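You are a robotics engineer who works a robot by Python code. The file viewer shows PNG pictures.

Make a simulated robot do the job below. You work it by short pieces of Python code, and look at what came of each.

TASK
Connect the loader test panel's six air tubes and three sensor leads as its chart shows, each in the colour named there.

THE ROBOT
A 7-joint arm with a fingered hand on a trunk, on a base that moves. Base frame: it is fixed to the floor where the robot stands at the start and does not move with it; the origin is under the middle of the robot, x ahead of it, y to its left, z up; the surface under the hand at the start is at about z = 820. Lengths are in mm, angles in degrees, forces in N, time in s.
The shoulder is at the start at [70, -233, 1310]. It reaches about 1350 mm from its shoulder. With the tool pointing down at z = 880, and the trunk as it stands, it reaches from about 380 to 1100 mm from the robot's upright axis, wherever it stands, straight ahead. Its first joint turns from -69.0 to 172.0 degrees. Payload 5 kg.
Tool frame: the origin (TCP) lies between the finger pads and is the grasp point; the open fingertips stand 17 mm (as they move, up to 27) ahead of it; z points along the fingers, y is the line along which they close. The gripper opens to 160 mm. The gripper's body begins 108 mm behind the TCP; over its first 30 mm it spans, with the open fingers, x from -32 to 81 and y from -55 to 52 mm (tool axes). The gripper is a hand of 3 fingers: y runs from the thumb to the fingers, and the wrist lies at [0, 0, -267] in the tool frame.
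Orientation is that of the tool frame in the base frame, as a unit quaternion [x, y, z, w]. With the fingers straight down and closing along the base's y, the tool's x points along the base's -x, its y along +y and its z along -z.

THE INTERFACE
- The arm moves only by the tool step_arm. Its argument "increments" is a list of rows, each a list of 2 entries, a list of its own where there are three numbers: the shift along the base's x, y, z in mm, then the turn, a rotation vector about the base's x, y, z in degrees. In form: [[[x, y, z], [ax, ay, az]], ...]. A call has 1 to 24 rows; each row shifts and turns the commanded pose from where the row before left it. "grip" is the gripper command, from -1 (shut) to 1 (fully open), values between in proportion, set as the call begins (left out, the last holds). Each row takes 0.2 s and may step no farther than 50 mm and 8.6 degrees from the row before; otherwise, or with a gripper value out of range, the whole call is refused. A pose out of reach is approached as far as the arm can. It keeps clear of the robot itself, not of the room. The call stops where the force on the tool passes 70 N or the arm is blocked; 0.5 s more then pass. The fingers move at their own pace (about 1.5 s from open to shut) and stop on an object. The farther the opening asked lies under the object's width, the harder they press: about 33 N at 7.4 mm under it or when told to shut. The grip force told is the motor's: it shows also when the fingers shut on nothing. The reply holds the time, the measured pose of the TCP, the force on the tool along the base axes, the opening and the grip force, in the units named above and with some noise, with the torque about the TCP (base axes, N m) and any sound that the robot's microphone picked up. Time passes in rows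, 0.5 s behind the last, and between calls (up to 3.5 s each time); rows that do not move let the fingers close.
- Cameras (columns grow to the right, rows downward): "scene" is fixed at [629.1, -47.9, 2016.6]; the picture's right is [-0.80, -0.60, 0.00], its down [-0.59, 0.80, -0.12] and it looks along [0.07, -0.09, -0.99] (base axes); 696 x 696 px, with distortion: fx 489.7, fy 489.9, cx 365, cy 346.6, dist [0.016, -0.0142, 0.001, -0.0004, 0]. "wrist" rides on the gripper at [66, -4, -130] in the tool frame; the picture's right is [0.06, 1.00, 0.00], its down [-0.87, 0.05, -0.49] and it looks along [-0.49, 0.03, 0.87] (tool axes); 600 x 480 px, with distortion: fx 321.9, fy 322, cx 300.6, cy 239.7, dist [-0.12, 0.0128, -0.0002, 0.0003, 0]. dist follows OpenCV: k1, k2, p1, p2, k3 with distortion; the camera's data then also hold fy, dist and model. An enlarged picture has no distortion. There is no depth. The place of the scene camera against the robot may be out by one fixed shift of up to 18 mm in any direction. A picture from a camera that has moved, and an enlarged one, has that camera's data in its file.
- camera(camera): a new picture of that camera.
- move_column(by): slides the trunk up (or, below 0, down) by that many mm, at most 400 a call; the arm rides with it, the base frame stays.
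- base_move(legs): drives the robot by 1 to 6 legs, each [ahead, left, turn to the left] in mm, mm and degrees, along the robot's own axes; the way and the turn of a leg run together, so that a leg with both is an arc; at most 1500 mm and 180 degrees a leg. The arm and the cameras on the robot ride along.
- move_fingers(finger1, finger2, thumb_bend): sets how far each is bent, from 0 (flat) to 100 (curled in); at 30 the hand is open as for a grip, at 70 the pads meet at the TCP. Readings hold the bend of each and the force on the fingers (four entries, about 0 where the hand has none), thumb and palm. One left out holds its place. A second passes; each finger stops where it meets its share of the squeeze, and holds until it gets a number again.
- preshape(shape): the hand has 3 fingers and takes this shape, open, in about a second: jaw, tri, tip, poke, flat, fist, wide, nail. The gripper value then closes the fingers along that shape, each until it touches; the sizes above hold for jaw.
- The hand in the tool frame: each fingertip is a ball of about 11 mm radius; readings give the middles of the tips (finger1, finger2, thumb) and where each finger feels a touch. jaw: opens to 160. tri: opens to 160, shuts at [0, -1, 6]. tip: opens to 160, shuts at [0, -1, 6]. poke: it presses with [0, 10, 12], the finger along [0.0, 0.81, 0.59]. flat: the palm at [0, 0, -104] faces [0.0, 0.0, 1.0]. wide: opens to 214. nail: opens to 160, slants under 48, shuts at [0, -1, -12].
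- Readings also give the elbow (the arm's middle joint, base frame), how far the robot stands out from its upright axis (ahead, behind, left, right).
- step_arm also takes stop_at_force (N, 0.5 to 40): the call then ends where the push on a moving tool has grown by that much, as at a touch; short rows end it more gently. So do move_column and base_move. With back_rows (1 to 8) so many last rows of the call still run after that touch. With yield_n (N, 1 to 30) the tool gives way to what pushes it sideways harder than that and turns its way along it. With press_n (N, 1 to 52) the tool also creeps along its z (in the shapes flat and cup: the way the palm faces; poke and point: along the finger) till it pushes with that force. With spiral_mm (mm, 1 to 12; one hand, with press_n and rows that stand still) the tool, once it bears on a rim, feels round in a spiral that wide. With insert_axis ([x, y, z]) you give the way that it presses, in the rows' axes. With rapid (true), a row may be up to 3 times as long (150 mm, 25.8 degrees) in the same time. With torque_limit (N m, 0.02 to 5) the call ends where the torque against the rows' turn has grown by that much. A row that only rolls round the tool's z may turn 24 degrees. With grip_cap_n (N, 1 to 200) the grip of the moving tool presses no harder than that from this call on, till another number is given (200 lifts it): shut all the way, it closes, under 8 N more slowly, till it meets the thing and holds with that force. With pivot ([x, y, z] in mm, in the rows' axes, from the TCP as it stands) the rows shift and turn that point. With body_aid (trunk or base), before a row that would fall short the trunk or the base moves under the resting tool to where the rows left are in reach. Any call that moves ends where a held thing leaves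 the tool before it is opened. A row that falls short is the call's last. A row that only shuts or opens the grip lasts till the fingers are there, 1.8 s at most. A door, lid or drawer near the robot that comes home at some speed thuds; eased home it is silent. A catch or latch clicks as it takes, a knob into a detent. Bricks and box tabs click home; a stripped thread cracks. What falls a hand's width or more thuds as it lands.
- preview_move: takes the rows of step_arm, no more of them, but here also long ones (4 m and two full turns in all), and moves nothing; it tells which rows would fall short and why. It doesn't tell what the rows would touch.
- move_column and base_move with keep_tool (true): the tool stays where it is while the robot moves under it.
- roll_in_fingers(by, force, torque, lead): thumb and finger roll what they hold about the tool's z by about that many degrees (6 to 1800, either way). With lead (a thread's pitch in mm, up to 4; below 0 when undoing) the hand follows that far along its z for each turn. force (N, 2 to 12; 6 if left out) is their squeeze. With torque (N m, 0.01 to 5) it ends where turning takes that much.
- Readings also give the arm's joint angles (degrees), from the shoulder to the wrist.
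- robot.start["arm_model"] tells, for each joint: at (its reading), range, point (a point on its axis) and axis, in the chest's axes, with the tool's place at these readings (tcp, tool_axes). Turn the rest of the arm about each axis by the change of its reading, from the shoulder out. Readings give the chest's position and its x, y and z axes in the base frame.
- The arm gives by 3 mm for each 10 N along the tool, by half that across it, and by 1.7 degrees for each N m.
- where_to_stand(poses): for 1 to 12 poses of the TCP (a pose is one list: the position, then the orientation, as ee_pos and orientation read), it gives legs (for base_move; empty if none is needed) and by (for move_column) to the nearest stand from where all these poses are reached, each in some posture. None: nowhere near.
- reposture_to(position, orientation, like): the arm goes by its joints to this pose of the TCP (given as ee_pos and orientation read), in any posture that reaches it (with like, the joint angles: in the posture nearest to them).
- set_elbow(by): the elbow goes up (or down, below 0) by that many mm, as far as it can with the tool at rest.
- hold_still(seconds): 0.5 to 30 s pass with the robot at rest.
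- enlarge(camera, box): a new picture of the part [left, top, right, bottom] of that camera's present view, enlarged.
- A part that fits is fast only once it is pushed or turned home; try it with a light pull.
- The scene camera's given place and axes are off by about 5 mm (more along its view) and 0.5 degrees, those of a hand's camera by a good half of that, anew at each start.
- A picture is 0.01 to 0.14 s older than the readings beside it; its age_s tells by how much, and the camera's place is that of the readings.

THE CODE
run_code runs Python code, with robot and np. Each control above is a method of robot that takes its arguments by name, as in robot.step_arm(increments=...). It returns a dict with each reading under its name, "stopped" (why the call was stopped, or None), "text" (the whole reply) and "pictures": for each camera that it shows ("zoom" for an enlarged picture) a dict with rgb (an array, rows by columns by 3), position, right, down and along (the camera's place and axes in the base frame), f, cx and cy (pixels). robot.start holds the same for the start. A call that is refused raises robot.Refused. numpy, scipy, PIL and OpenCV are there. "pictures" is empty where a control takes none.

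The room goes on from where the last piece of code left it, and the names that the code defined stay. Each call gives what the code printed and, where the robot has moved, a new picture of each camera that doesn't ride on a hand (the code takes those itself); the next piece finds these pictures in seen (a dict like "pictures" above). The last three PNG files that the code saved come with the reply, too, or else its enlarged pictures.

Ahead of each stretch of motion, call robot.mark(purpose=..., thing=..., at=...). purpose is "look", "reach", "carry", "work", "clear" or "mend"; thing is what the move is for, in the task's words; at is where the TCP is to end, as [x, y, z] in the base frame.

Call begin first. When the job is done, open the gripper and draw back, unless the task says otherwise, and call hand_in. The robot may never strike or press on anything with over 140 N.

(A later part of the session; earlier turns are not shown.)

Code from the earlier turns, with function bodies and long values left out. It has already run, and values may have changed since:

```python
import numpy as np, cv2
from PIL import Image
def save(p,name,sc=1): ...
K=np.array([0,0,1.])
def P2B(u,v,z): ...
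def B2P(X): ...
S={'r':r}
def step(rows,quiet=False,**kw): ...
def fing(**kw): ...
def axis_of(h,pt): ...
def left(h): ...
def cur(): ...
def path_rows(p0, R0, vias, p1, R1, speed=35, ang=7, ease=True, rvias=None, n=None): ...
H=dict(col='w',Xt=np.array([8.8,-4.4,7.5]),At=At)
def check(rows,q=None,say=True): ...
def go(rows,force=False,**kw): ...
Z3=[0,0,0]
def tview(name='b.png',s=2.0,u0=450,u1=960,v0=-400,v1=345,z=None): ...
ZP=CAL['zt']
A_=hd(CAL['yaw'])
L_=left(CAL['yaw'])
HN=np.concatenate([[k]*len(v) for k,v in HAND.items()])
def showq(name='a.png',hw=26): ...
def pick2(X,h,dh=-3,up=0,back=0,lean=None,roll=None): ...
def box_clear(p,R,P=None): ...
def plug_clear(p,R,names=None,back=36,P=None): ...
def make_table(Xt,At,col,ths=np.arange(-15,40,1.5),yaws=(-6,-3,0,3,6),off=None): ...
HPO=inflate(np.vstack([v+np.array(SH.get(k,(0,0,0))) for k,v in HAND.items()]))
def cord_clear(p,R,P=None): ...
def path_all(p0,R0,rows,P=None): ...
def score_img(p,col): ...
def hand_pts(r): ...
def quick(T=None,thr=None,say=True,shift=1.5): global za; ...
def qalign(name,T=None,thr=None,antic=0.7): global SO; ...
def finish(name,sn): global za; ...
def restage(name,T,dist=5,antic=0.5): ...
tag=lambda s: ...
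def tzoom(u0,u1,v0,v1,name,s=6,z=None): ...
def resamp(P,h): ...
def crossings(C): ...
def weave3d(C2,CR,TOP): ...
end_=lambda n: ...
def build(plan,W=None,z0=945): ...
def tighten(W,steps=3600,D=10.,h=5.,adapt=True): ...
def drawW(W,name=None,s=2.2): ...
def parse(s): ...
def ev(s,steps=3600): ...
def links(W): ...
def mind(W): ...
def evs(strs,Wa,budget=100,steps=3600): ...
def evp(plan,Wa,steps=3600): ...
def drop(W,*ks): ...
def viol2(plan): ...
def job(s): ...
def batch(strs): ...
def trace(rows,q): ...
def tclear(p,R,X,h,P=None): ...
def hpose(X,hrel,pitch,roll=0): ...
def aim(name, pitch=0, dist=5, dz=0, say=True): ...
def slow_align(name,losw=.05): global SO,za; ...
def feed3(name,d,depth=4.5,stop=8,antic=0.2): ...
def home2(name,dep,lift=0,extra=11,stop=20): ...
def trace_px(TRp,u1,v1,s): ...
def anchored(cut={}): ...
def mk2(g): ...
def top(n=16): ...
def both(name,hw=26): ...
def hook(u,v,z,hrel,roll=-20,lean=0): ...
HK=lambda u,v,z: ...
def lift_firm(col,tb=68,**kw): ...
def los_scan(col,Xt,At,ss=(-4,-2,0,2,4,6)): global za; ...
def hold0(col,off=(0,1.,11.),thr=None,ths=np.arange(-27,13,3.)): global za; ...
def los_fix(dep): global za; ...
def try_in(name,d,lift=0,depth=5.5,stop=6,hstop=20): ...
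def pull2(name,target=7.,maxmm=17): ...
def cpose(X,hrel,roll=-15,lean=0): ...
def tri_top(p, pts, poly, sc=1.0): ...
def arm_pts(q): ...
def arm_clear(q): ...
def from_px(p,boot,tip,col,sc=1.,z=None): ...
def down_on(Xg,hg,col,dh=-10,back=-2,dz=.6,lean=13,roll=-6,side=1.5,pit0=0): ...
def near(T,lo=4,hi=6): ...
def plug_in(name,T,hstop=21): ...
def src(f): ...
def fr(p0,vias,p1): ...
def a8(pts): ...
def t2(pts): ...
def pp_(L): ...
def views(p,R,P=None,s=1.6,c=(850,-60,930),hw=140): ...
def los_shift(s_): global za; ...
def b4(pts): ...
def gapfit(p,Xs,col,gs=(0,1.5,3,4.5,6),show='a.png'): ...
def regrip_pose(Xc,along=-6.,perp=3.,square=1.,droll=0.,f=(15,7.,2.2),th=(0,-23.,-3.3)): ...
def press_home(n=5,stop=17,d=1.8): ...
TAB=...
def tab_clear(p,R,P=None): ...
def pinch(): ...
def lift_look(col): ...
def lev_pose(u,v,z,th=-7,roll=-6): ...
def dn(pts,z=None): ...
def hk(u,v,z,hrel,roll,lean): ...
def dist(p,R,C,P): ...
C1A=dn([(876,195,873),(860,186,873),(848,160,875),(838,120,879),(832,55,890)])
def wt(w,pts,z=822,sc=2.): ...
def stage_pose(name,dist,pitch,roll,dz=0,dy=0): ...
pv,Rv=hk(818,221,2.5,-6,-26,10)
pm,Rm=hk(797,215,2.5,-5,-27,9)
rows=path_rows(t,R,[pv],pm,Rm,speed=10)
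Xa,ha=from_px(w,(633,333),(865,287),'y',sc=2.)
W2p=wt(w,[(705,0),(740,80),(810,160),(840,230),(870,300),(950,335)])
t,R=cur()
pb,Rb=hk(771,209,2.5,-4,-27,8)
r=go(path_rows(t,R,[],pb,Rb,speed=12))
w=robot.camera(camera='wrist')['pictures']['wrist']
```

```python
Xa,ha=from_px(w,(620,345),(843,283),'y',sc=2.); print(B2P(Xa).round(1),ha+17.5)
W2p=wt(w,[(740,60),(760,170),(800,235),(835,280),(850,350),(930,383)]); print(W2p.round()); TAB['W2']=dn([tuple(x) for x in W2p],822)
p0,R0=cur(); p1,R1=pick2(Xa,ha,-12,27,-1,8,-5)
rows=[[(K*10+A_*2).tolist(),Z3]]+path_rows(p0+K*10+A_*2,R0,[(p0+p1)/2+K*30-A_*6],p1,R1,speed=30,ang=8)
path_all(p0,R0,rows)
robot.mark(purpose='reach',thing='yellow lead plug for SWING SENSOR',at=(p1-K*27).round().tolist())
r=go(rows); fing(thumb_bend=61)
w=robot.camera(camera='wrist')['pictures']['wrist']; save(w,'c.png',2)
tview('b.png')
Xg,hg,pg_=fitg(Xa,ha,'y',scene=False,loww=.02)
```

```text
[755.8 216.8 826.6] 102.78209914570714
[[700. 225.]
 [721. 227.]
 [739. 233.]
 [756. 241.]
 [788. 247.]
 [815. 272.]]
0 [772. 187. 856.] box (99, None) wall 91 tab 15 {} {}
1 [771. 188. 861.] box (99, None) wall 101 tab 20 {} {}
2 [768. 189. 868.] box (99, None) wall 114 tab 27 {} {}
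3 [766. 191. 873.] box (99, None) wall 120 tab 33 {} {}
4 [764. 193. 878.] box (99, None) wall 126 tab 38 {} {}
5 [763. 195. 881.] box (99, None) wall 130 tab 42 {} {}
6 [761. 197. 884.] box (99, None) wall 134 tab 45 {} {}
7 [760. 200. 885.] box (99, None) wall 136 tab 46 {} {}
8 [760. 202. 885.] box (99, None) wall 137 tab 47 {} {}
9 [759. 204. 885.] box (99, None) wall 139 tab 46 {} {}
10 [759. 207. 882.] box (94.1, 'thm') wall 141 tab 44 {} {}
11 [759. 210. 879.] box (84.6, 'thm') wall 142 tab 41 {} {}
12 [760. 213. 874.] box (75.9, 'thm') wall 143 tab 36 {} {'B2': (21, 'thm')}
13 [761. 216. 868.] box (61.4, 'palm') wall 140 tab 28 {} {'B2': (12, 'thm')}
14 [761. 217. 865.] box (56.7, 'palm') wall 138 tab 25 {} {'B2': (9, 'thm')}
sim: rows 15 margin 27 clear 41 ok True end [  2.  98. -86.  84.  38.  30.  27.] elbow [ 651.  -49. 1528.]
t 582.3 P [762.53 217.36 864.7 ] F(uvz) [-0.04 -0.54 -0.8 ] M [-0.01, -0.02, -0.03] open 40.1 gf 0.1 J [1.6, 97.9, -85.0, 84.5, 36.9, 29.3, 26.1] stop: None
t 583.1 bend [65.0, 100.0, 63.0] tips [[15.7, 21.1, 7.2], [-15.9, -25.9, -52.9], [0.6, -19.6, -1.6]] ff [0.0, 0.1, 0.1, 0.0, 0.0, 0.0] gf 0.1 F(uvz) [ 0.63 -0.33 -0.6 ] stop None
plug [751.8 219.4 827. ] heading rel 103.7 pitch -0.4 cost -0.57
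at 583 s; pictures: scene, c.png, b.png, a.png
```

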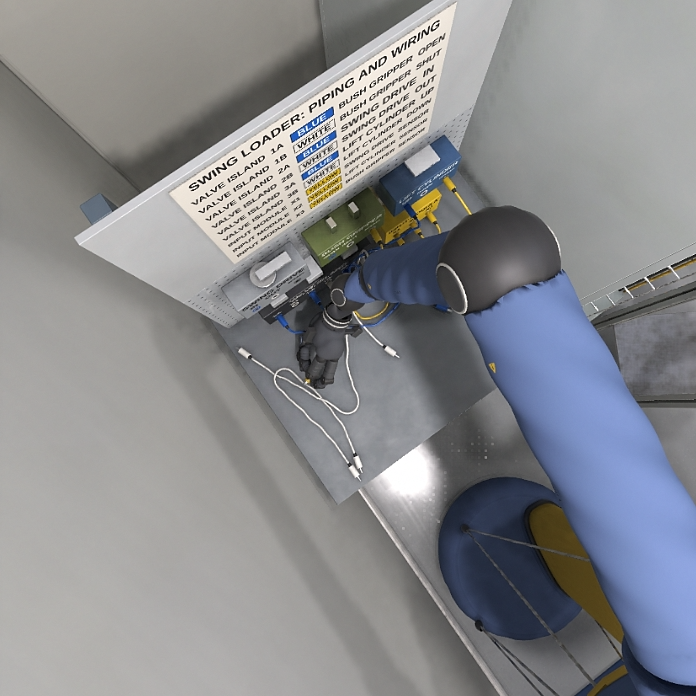

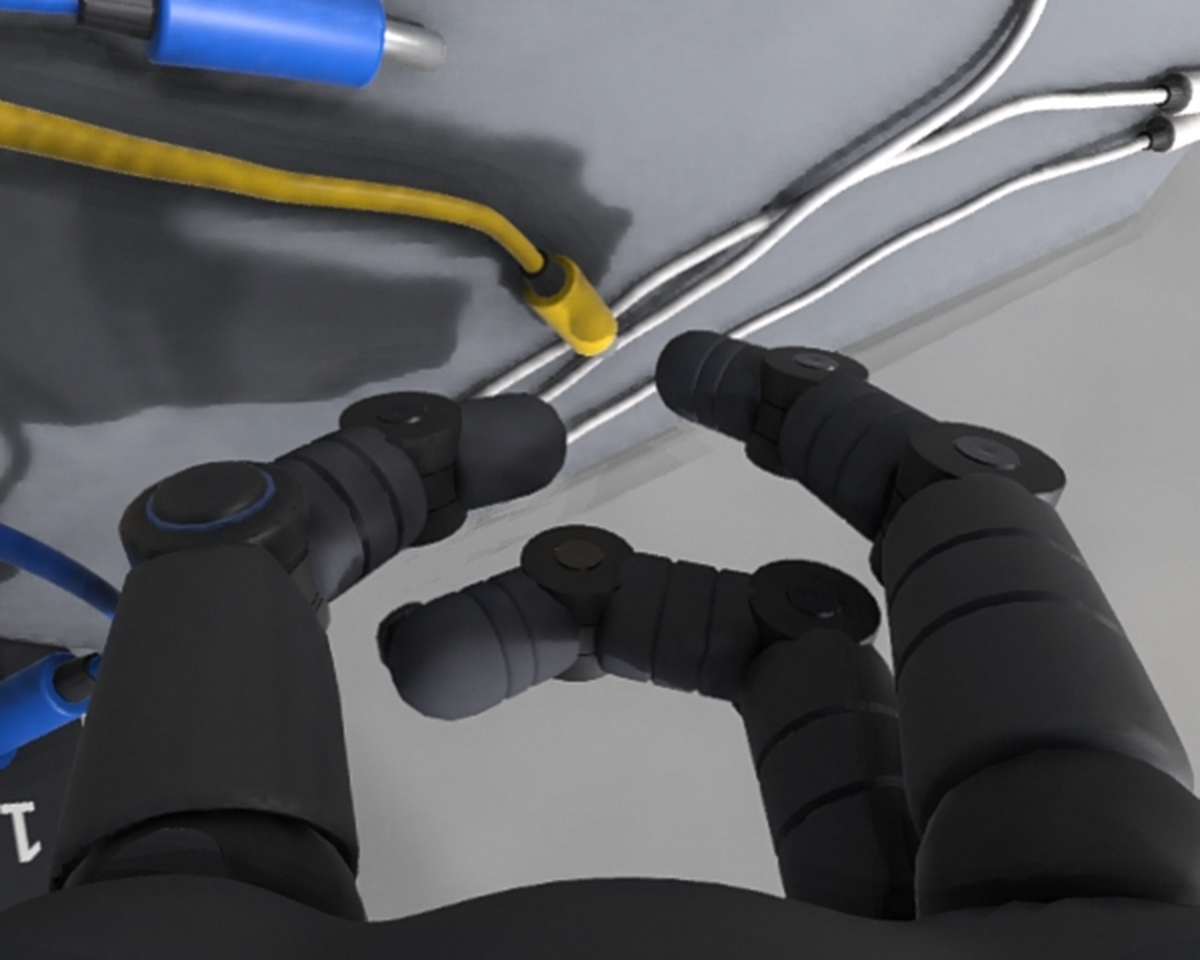

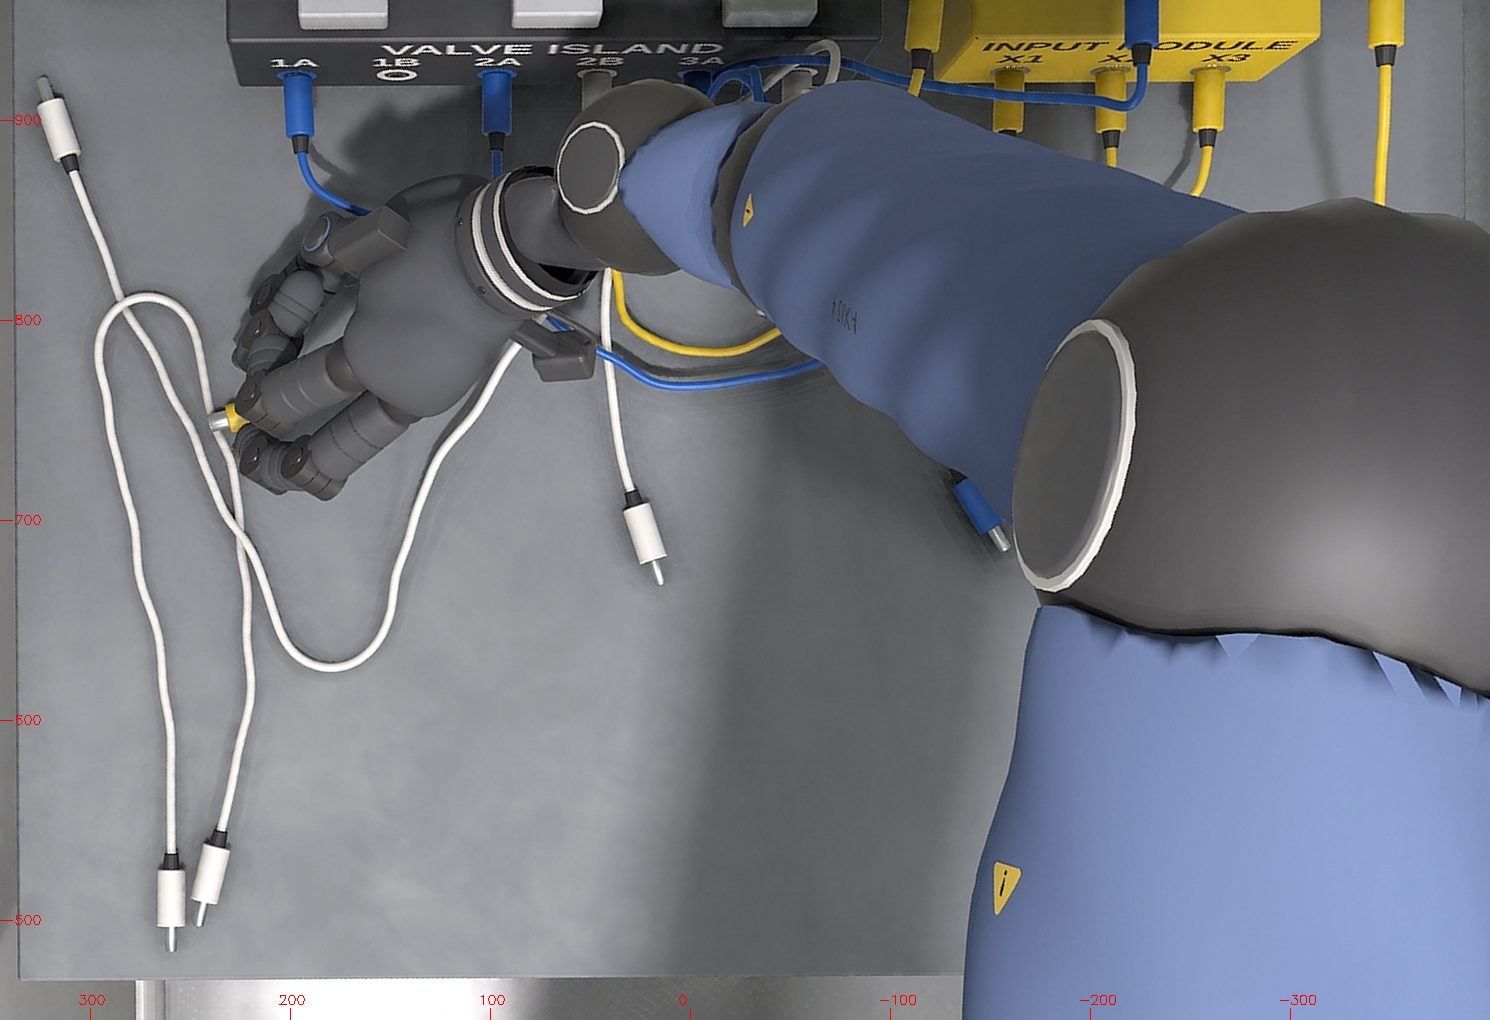

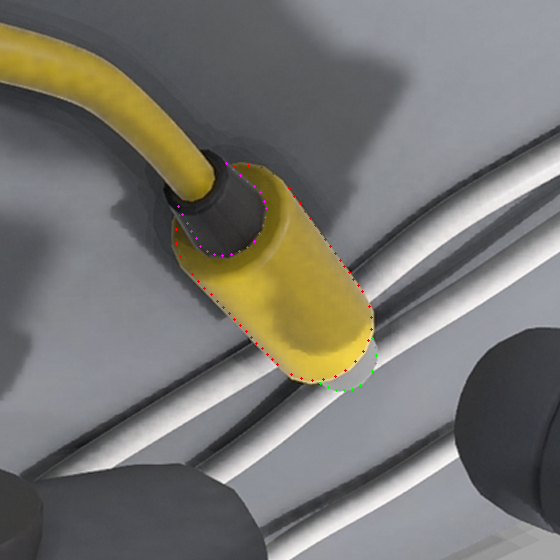

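```python
Tb=np.array([0.2,-19.8,-2.6]); F65=np.array([15.3,21,7]); F72=np.array([15.3,6.5,2.8]); Tn=Tb+np.array([7.3,3,12.6])
thd_=HPO[HN=='thd']
pr,Rr=pick2(np.zeros(3),0,0,0,0,13,-6); cal=(839.6+.6-819.6)+Rr.apply(thd_)[:,2].min(); print('thd model is low by',-cal)
for lean in (13,8,4,0,-5):
    for roll in (-8,-6,-3,0,3):
        p,R=pick2(np.zeros(3),0,0,0,0,lean,roll); z=lambda q:R.apply(q)[...,2]
        need=dict(thd=-z(thd_).min()+cal,thball=-z(Tb)+11.6,thnail=-z(Tn)+.5,f65=-z(F65)+12,f72=-z(F72)+12); top_z=max(need.values())
        print(lean,roll,{k:round(float(top_z-v),1) for k,v in need.items()},'dz',round(top_z-7-p[2],1),'balls ahead',R.apply(Tb)[0].round(1)+p[0].round(1),R.apply(F72)[0].round(1)+p[0].round(1))
```

```text
thd model is low by 0.5703800462012012
13 -8 {'thd': 1.7, 'thball': 3.0, 'thnail': 2.3, 'f65': 3.0, 'f72': 0.0} dz 2.6 balls ahead -7.0 -9.1
13 -6 {'thd': 0.0, 'thball': 2.1, 'thnail': 1.7, 'f65': 3.6, 'f72': 0.1} dz 2.4 balls ahead -6.9 -9.2
13 -3 {'thd': 0.0, 'thball': 3.2, 'thnail': 3.2, 'f65': 7.0, 'f72': 2.8} dz 4.8 balls ahead -6.6 -9.3
13 0 {'thd': 0.0, 'thball': 4.3, 'thnail': 4.8, 'f65': 10.3, 'f72': 5.5} dz 7.1 balls ahead -6.3999999999999995 -9.4
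13 3 {'thd': 0.0, 'thball': 5.4, 'thnail': 6.3, 'f65': 13.6, 'f72': 8.1} dz 9.4 balls ahead -6.1000000000000005 -9.5
8 -8 {'thd': 3.2, 'thball': 2.8, 'thnail': 1.8, 'f65': 2.5, 'f72': 0.0} dz 1.8 balls ahead -6.6000000000000005 -8.9
8 -6 {'thd': 1.4, 'thball': 1.8, 'thnail': 1.0, 'f65': 3.0, 'f72': 0.0} dz 1.5 balls ahead -6.5 -8.9
8 -3 {'thd': 0.0, 'thball': 1.6, 'thnail': 1.2, 'f65': 5.1, 'f72': 1.4} dz 2.5 balls ahead -6.300000000000001 -9.0
8 0 {'thd': 0.0, 'thball': 2.7, 'thnail': 2.8, 'f65': 8.5, 'f72': 4.1} dz 4.9 balls ahead -6.1 -9.0
8 3 {'thd': 0.0, 'thball': 3.8, 'thnail': 4.4, 'f65': 11.8, 'f72': 6.8} dz 7.2 balls ahead -6.0 -9.100000000000001
4 -8 {'thd': 4.4, 'thball': 2.7, 'thnail': 1.4, 'f65': 2.1, 'f72': 0.0} dz 1.2 balls ahead -6.199999999999999 -8.6
4 -6 {'thd': 2.6, 'thball': 1.6, 'thnail': 0.6, 'f65': 2.6, 'f72': 0.0} dz 0.9 balls ahead -6.1 -8.7
4 -3 {'thd': 0.4, 'thball': 0.6, 'thnail': 0.0, 'f65': 3.9, 'f72': 0.6} dz 1.1 balls ahead -6.0 -8.7
4 0 {'thd': 0.0, 'thball': 1.3, 'thnail': 1.2, 'f65': 6.9, 'f72': 2.9} dz 3.0 balls ahead -6.0 -8.7
4 3 {'thd': 0.0, 'thball': 2.4, 'thnail': 2.8, 'f65': 10.3, 'f72': 5.6} dz 5.4 balls ahead -5.8999999999999995 -8.799999999999999
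0 -8 {'thd': 5.5, 'thball': 2.5, 'thnail': 1.0, 'f65': 1.7, 'f72': 0.0} dz 0.6 balls ahead -5.7 -8.3
0 -6 {'thd': 3.8, 'thball': 1.4, 'thnail': 0.2, 'f65': 2.2, 'f72': 0.0} dz 0.3 balls ahead -5.7 -8.3
0 -3 {'thd': 2.1, 'thball': 0.7, 'thnail': 0.0, 'f65': 3.8, 'f72': 0.9} dz 0.9 balls ahead -5.7 -8.3
0 0 {'thd': 0.5, 'thball': 0.3, 'thnail': 0.0, 'f65': 5.7, 'f72': 2.1} dz 1.6 balls ahead -5.7 -8.3
0 3 {'thd': 0.0, 'thball': 0.9, 'thnail': 1.1, 'f65': 8.6, 'f72': 4.3} dz 3.5 balls ahead -5.7 -8.3
-5 -8 {'thd': 7.1, 'thball': 2.3, 'thnail': 0.7, 'f65': 1.2, 'f72': 0.0} dz -0.1 balls ahead -5.1 -7.8999999999999995
-5 -6 {'thd': 5.5, 'thball': 1.3, 'thnail': 0.0, 'f65': 1.8, 'f72': 0.1} dz -0.3 balls ahead -5.300000000000001 -8.0
-5 -3 {'thd': 4.0, 'thball': 0.9, 'thnail': 0.0, 'f65': 3.7, 'f72': 1.3} dz 0.5 balls ahead -5.4 -7.9
-5 0 {'thd': 2.5, 'thball': 0.4, 'thnail': 0.0, 'f65': 5.5, 'f72': 2.4} dz 1.3 balls ahead -5.4 -7.9
-5 3 {'thd': 1.0, 'thball': 0.0, 'thnail': 0.1, 'f65': 7.4, 'f72': 3.6} dz 2.1 balls ahead -5.5 -7.800000000000001
at 583 s; pictures: none, as the robot has not moved
```

```python
Xg[2]=ZP
p,R=pick2(Xg+left(hg)*2.5,hg,-10,.5,-1,5,-4); print(dist(p,R,C1A,HPO),dist(p+K*15,R,C1A,HPO),tab_clear(p,R)['W2'],cord_clear(p,R))
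e=down_on(Xg,hg,'y',dh=-10,back=-1,dz=.4,lean=5,roll=-4,side=2.5); print(S['r'].get('touch'))
```

```text
(11.3, 'thp') (14.0, 'thp') (np.float64(9.5), 'f1tip', [725.0, 228.0]) {'B2': (11, 'thp')}
sim: rows 3 margin 49 clear 37 ok True end [  1.  96. -82.  82.  31.  32.  23.] elbow [ 651.  -46. 1511.]
t 584.2 P [756.23 220.72 839.2 ] F(uvz) [-0.73 -0.02  0.1 ] M [-0.02, 0.01, 0.0] open 29.4 gf 0.2 J [1.5, 95.7, -82.8, 82.0, 32.0, 32.5, 23.2] stop: None
vs plan along,left,z [ 0.  -0.5  0.2] ff [0.0, 0.0, 0.0, 0.1, 0.3, 0.1] [None, None, array([797., 204., 819.])]
plug [752.4 218.4 827.2] heading rel 103.6 pitch -1.0 cost -0.58
plug in tool [ 7.98 -2.57  8.07] to go (fwd,left,up) [-1.2  0.2 -0.2] Fz 0.1
[None, None, [6.9, -48.2, -6.6]]
at 584 s; pictures: scene, a.png
```

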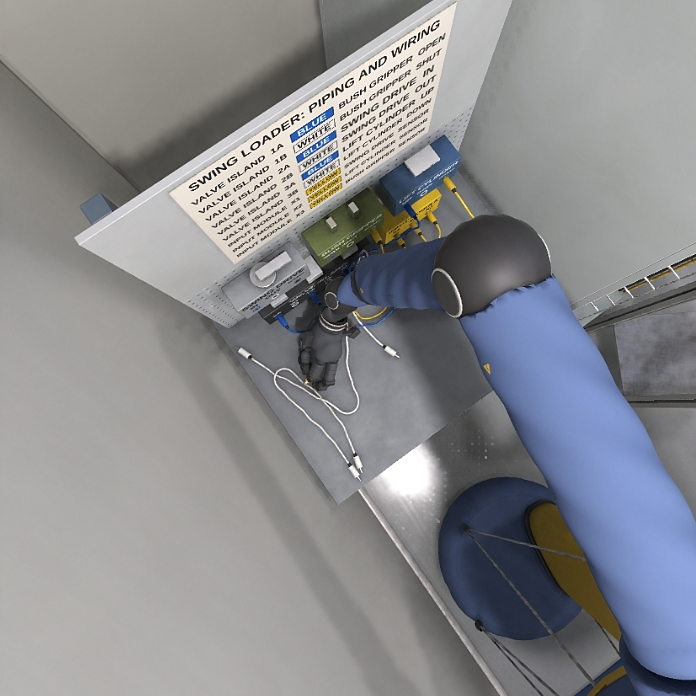

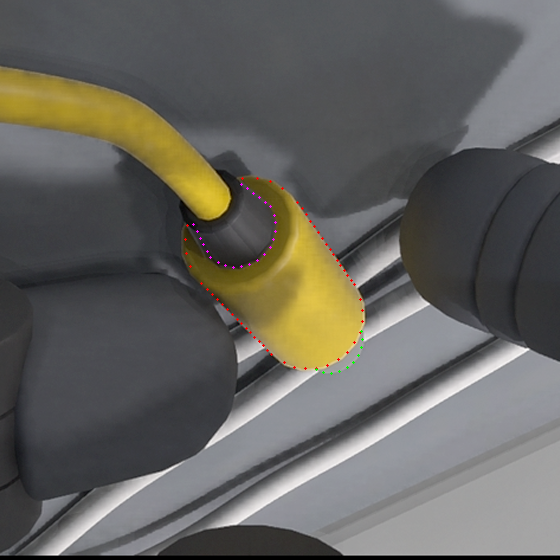

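```python
ok=pinch(); print(ok,S['r'].get('touch'))
X,h_,p_=fitg(Xg,hg,'y',pit0=0,scene=True,loww=0.0,wide=False,show='c.png')
t,R=cur(); print(R.inv().apply(X-t),R.inv().apply(axis_of(h_,p_)))
```

```text
t 585.5 bend [74.0, 100.0, 62.0] tips [[14.7, 2.4, 0.6], [-15.9, -25.9, -52.9], [-0.5, -19.7, -3.0]] ff [15.8, 0.1, 0.1, 0.0, 18.1, 0.0] gf 17.1 F(uvz) [1.05 0.65 3.9 ] stop None
tip distance 27.1 touch [array([752.1, 214.6, 827.2]), None, array([764.5, 215. , 825.5])] TCP [755.9 219.9 839.6]
True [[11.8, -2.8, 7.0], None, [7.6, -14.5, 5.2]]
plug [758.3 217.  826.6] heading rel 104.9 pitch -0.1 cost -0.63
[ 7.8  -8.26  7.3 ] [-0.65  0.37  0.66]
at 585 s; pictures: scene, a.png, c.png
```

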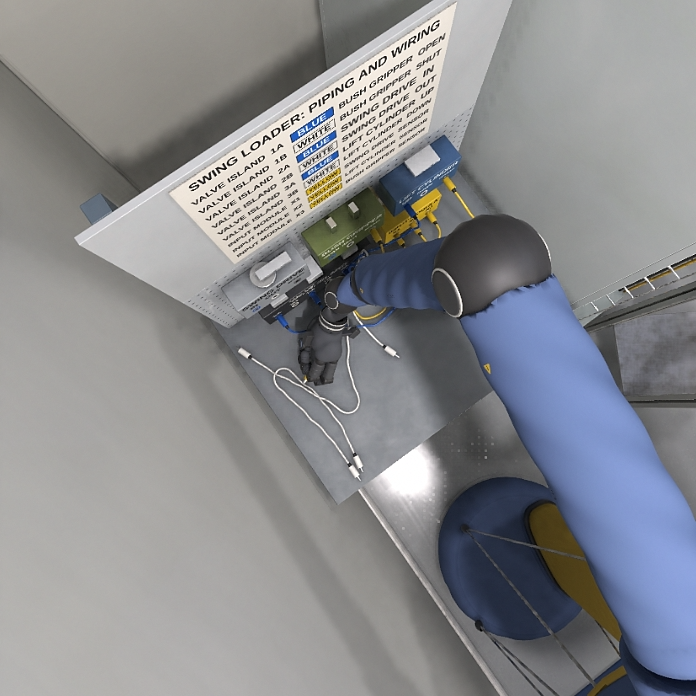

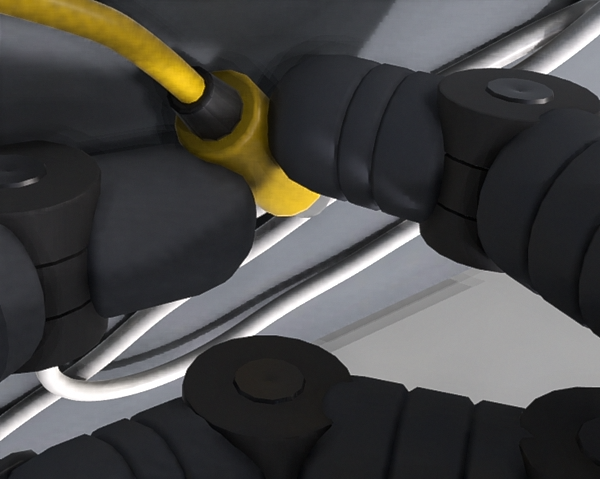

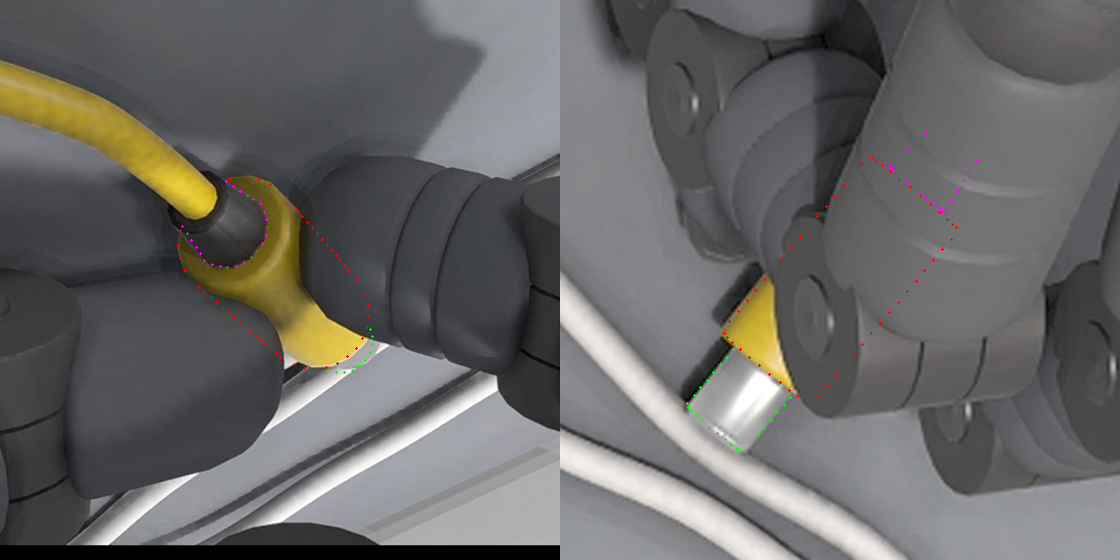

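```python
H.update(col='y',Xt=R.inv().apply(X-t),At=R.inv().apply(axis_of(h_,p_)),X=X,ax=axis_of(h_,p_)); Pc=hand_pts(S['r'])
e_=np.array(S['r']['fingertips'][0])-S['r']['fingertips'][2]; ec=np.array(S['r']['touch'][0])-S['r']['touch'][2]
for roll in (-6,40,50,60,70):
    p,R_=stage_pose('SS',-10,0,roll); p6,_=stage_pose('SS',-5,0,roll); Q=B2P(p+R_.apply(Pc))
    print(roll,'seated',box_clear(p,R_,Pc),'5 in',box_clear(p6,R_,Pc),plug_clear(p,R_,P=Pc),cord_clear(p,R_,Pc),'low',Q[Q[:,2].argmin()].round(),'contact line',B2P(R_.apply(ec/np.linalg.norm(ec))).round(2),'ball line',B2P(R_.apply(e_/np.linalg.norm(e_))).round(2))
p0,R0=cur(); pl=p0+K*12
for rl in (50,60,70):
    p1,R1=stage_pose('SS',8,0,rl); va,Ra=hpose(P2B(755,195,890),95,0,5); vb,Rb=hpose(P2B(785,150,955),55,5,28); vc,Rc=hpose(P2B(835,122,1005),15,3,rl-8)
    f=fr(pl,[va,vb,vc],p1); rows=path_rows(pl,R0,[va,vb,vc],p1,R1,speed=30,ang=8,rvias=[(f[0],Ra),(f[1],Rb),(f[2],Rc)]); print(rl); check([[(K*12).tolist(),Z3]]+rows)
path_all(pl,R0,rows,Pc); trace([[(K*12).tolist(),Z3]]+rows,None)
Image.fromarray(views(p1,R1,Pc,c=(830,60,960))).save('a.png')
```

```text
-6 seated (7.0, 'f1d') 5 in (12.0, 'f1d') {} {} low [ 866.   82. 1017.] contact line [0.22 0.97 0.08] ball line [ 0.02  1.   -0.08]
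40 seated (6.9, 'f1d') 5 in (11.6, 'f2m') {} {} low [870.  83. 993.] contact line [0.22 0.62 0.76] ball line [0.02 0.75 0.66]
50 seated (6.8, 'f1d') 5 in (11.6, 'f2m') {} {} low [848.  46. 981.] contact line [0.22 0.48 0.85] ball line [0.02 0.62 0.78]
60 seated (4.7, 'f2m') 5 in (9.7, 'f2m') {} {} low [848.  55. 970.] contact line [0.22 0.32 0.92] ball line [0.02 0.48 0.88]
70 seated (4.6, 'f2m') 5 in (9.6, 'f2m') {} {} low [844.  61. 960.] contact line [0.22 0.16 0.96] ball line [0.02 0.32 0.95]
50
sim: rows 17 margin 11 clear 37 ok True end [  16.  105. -113.  101.   70.  -26.  114.] elbow [ 632.  -94. 1595.]
60
sim: rows 18 margin 3 clear 37 ok True end [  28.  101. -126.   96.   80.  -25.  117.] elbow [ 636. -105. 1548.]
70
sim: rows 18 margin 3 clear 37 ok False end [  50.  102. -144.   94.   81.  -22.  120.] elbow [ 627. -138. 1525.]
0 [754. 214. 868.] box (56.3, 'palm') wall 142 tab 28 {} {'B2': (15, 'thm')}
1 [754. 202. 896.] box (53.5, 'palm') wall 154 tab 52 {} {'B2': (25, 'thm')}
2 [757. 193. 912.] box (55.1, 'palm') wall 164 tab 66 {} {}
3 [762. 185. 924.] box (58.5, 'palm') wall 171 tab 75 {} {}
4 [768. 176. 936.] box (62.5, 'palm') wall 178 tab 84 {} {}
5 [775. 167. 947.] box (67.7, 'palm') wall 186 tab 92 {} {}
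6 [783. 157. 957.] box (74.2, 'palm') wall 193 tab 101 {} {}
7 [791. 149. 967.] box (76.7, 'lug') wall 200 tab 110 {} {}
8 [797. 142. 975.] box (77.4, 'lug') wall 205 tab 114 {} {}
9 [804. 136. 983.] box (78.8, 'lug') wall 211 tab 118 {} {}
10 [812. 129. 991.] box (77.4, 'f2m') wall 216 tab 121 {} {}
11 [820. 123. 998.] box (69.5, 'f2m') wall 220 tab 123 {} {}
12 [ 829.  118. 1005.] box (61.8, 'f2m') wall 225 tab 126 {} {}
13 [ 838.  113. 1011.] box (55.3, 'f2m') wall 229 tab 128 {} {}
14 [ 853.  108. 1018.] box (43.8, 'f2m') wall 234 tab 133 {} {}
15 [ 873.  104. 1025.] box (28.9, 'f2m') wall 237 tab 139 {} {}
16 [ 882.  104. 1027.] box (22.6, 'f2m') wall 238 tab 140 {} {}
     [  2.  97. -83.  83.  32.  32.  23.] 50 37 [ 650.  -47. 1522.]
     [  4. 101. -91.  87.  44.  31.  45.] 40 43 [ 645.  -55. 1565.]
     [   8.  101. -103.   87.   61.   22.   69.] 23 62 [ 643.  -67. 1560.]
     [  10.   99. -112.   87.   75.   10.   89.] 9 88 [ 644.  -74. 1544.]
     [  45.  100. -144.   88.   81.    1.  103.] 3 114 [ 633. -122. 1520.]
     [  48.  102. -144.   94.   81.  -13.  115.] 3 130 [ 627. -138. 1530.]
     [  50.  102. -144.   94.   81.  -22.  120.] 3 127 [ 627. -138. 1525.]
at 585 s; pictures: a.png
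```

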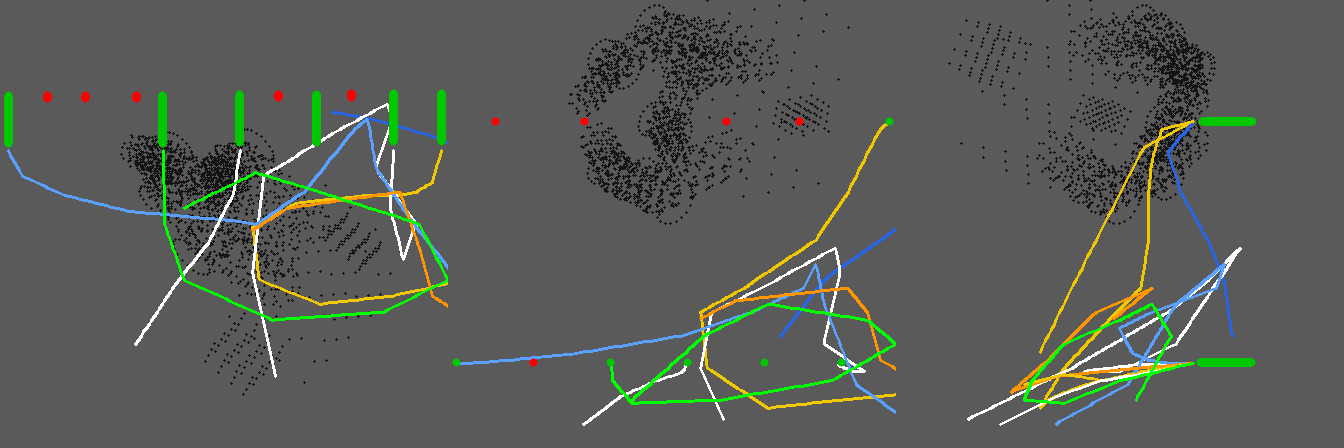

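```python
robot.mark(purpose='carry',thing='yellow lead plug to SWING SENSOR',at=stage_pose('SS',8,0,50)[0].round().tolist())
r=step([[(K*4).tolist(),Z3],[(K*7).tolist(),Z3]]); print(r['finger forces'],r['fingertips'],r.get('touch'))
X,h_,p_=fitg(X+K*10,h_,'y',pit0=0,scene=True,loww=0.0,wide=False,show='c.png')
t,R=cur(); print(R.inv().apply(X-t),R.inv().apply(axis_of(h_,p_)))
```

```text
t 586.3 P [755.37 218.45 850.5 ] F(uvz) [-0.1  -0.03  0.3 ] M [0.01, 0.0, -0.02] open 12.9 gf 11.9 J [1.4, 96.9, -82.8, 83.1, 32.1, 32.4, 23.4] stop: None
[10.6, 0.1, 0.0, 0.0, 13.5, 0.0] [[15.1, 1.7, -1.0], [-15.9, -25.9, -52.9], [0.3, -21.7, -4.5]] [[11.0, -5.5, 5.8], None, [6.6, -17.2, 3.3]]
plug [759.9 215.9 834.7] heading rel 104.8 pitch 2.6 cost -0.6
[  7.34 -10.16   7.56] [-0.68  0.39  0.62]
at 586 s; pictures: scene, c.png
```

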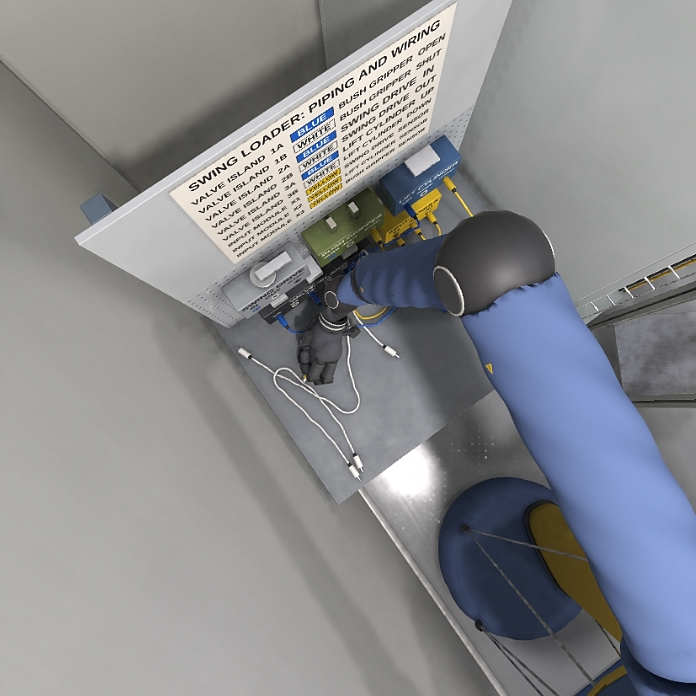

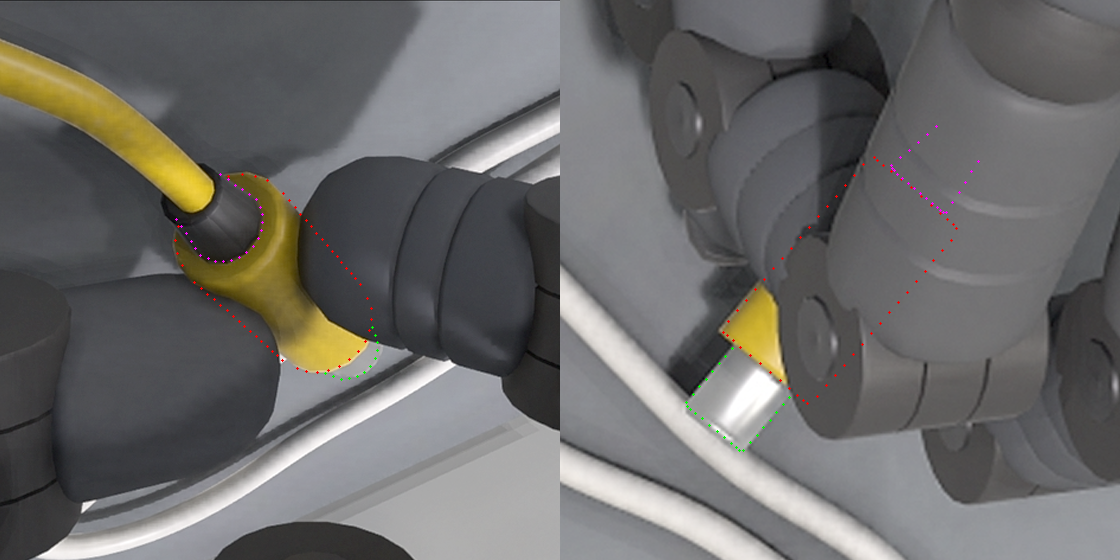

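```python
r=fing(thumb_bend=66); print(r.get('touch'))
X,h_,p_=fitg(X,h_,'y',pit0=p_,scene=True,loww=0.0,wide=False,show='c.png')
t,R=cur(); print(R.inv().apply(X-t),R.inv().apply(axis_of(h_,p_)))
```

```text
t 587.2 bend [73.0, 100.0, 66.0] tips [[15.3, 4.7, 0.8], [-15.9, -25.9, -52.9], [0.0, -18.3, 0.1]] ff [13.9, 0.1, 0.0, 0.1, 16.3, 0.1] gf 15.1 F(uvz) [ 0.41 -0.29  0.1 ] stop None
[[10.1, -1.4, 10.2], None, [5.7, -13.0, 8.5]]
plug [755.4 220.2 832.1] heading rel 102.0 pitch 4.6 cost -0.7
[ 6.88 -6.48 13.08] [-0.72  0.36  0.59]
at 587 s; pictures: scene, c.png
```

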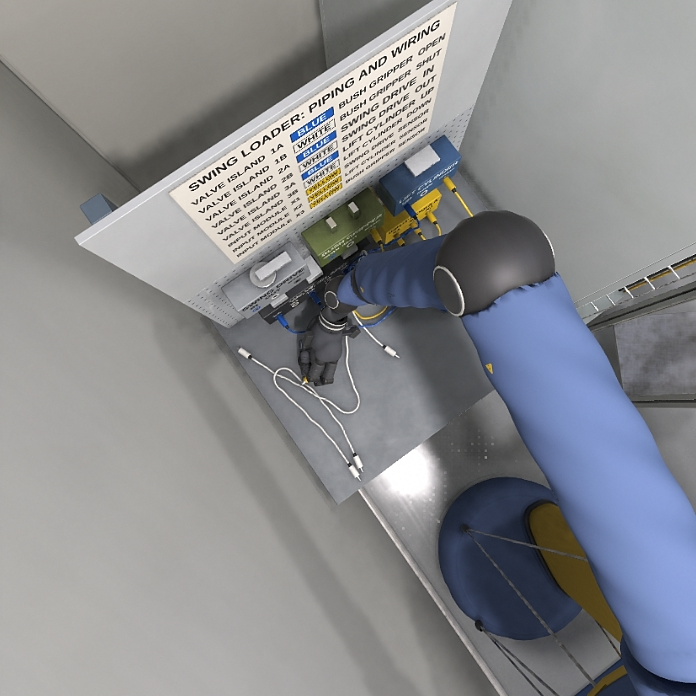

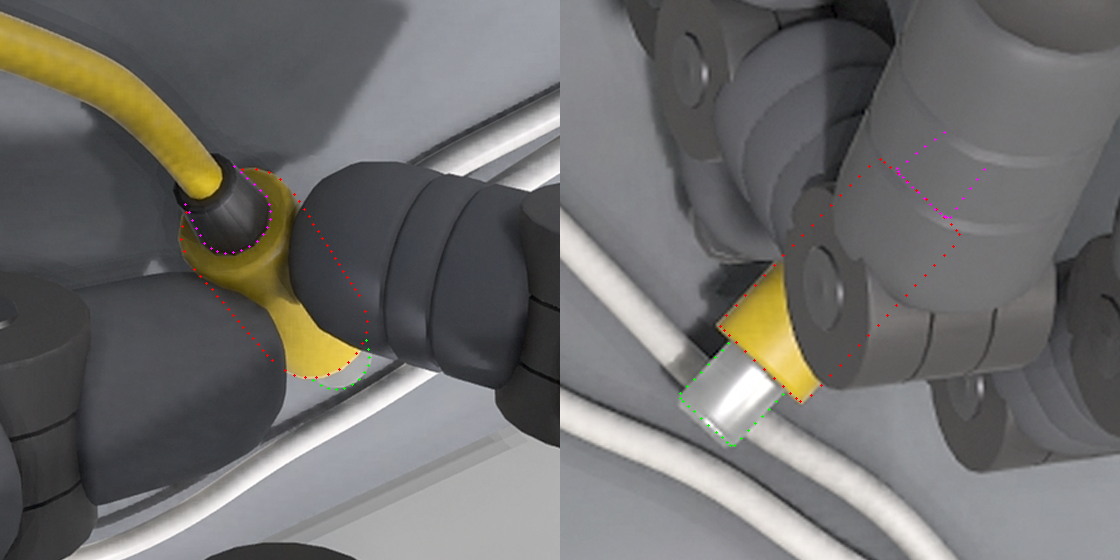

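```python
H.update(col='y',Xt=R.inv().apply(X-t),At=R.inv().apply(axis_of(h_,p_)),X=X,ax=axis_of(h_,p_)); Pc=hand_pts(S['r'])
TB=make_table(H['Xt'],H['At'],'y',ths=np.arange(-15,40,1.5),off=4); quick(TB,(-6,6))
p0,R0=cur(); va,Ra=hpose(P2B(752,203,880),95,0,0); vb,Rb=hpose(P2B(778,158,962),50,4,27)
f=fr(p0,[va],vb); rows=path_rows(p0,R0,[va],vb,Rb,speed=28,ang=7.5,rvias=[(f[0],Ra)])
r=go(rows); print(r['finger forces'],r['fingertips'],r.get('touch'))
quick(TB,(-12,15)); showq('a.png')
w=robot.camera(camera='wrist')['pictures']['wrist']; save(w,'c.png',1.5)
```

```text
quick: Xt [ 6.72 -6.48 13.  ] th [0. 0.] cost -0.38 yaw,pitch [77.5  4.6]
sim: rows 10 margin 24 clear 41 ok True end [  12.  105. -107.   93.   60.   16.   80.] elbow [ 635.  -82. 1596.]
t 589.7 P [785.66 149.99 977.  ] F(uvz) [-0.16 -0.16  0.2 ] M [0.03, 0.02, 0.03] open 11.0 gf 16.0 J [13.5, 105.0, -108.3, 92.2, 60.5, 17.1, 80.4] stop: None
[13.7, 0.0, 0.1, 0.0, 17.4, 0.1] [[14.4, 1.9, -1.4], [-15.9, -25.9, -52.9], [-0.4, -18.7, 2.4]] [[9.2, -3.0, 10.6], None, [6.1, -15.0, 11.1]]
quick: Xt [ 7.55 -8.07 13.33] th [ 5.44 -0.  ] cost -0.37 yaw,pitch [45.8  8. ]
at 590 s; pictures: scene, a.png, c.png
```

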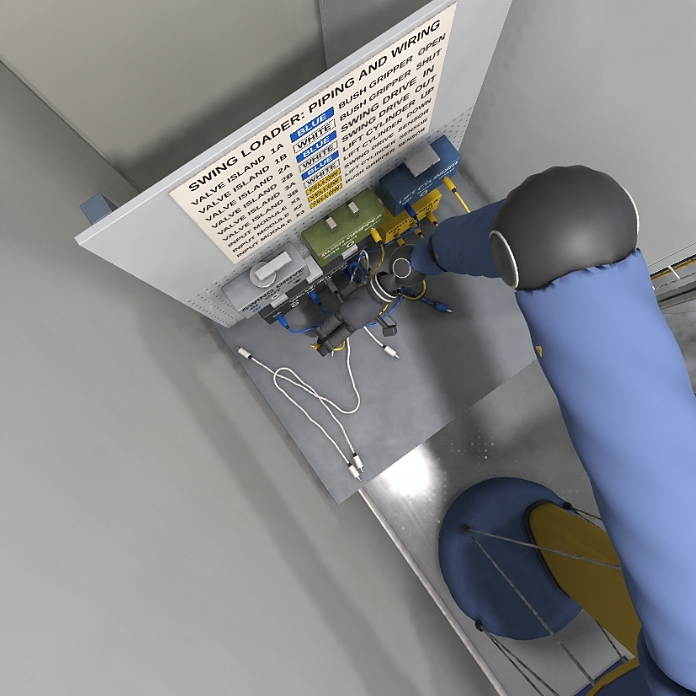

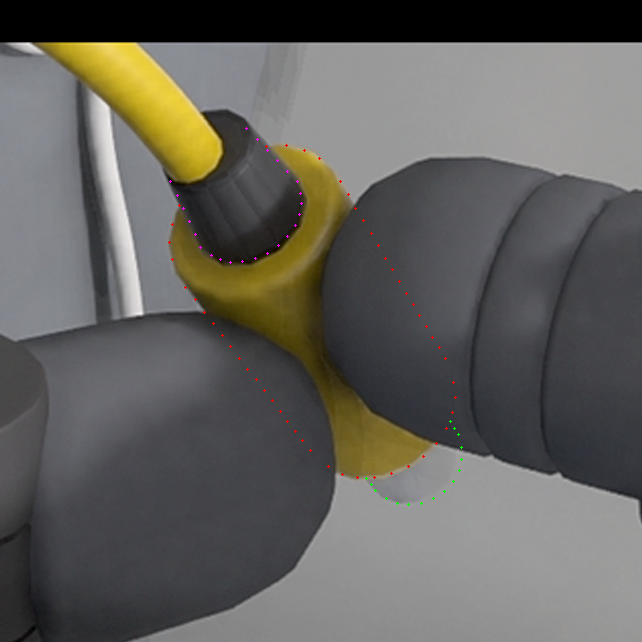

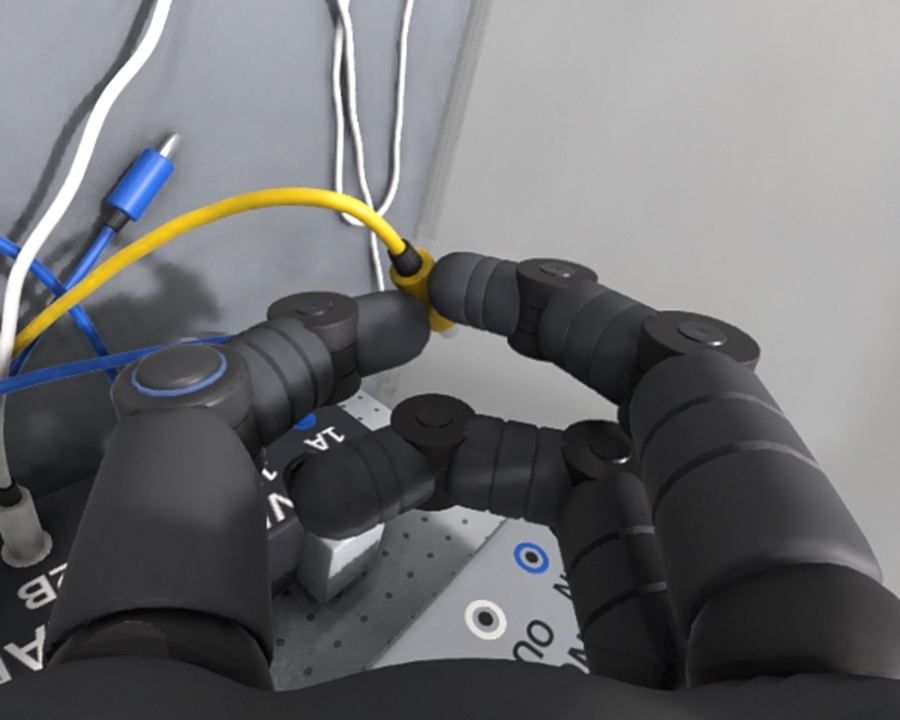

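```python
Pc=hand_pts(S['r']); p0,R0=cur(); p1,R1=stage_pose('SS',7,2,52); vc,Rc=hpose(P2B(832,124,1010),17,5,45)
f=fr(p0,[vc],p1); rows=path_rows(p0,R0,[vc],p1,R1,speed=26,ang=7.5,rvias=[(f[0],Rc)]); print(box_clear(p1,R1,Pc),box_clear(p1+A_*17,R1,Pc))
r=go(rows); print(r['finger forces'],r['fingertips'],r.get('touch'))
d=qalign('SS',TB,antic=0); zs=both('SS')
```

```text
(15.0, 'f2m') (2.1, 'f2m')
sim: rows 8 margin 9 clear 85 ok True end [  23.  104. -122.   95.   74.  -14.  115.] elbow [ 632. -108. 1578.]
t 592.6 P [ 879.19  102.1  1031.6 ] F(uvz) [-0.25  0.13  0.4 ] M [-0.05, -0.01, 0.0] open 2.9 gf 0.1 J [22.1, 104.1, -121.2, 94.8, 74.5, -14.2, 114.9] stop: None
[0.0, 0.0, 0.0, 0.0, 0.0, 0.0] [[15.3, -6.2, -6.1], [-15.9, -25.9, -52.9], [0.1, -14.2, -0.6]] None
quick: Xt [ 6.8  -8.1  12.73] th [10.11 -1.85] cost -0.01 yaw,pitch [-5.3  2.2]
socket by ring 0.34 off [-0.01  1.2  -2.  ] socket-tip [9.58 1.85 0.61]
at 593 s; pictures: scene, a.png
```

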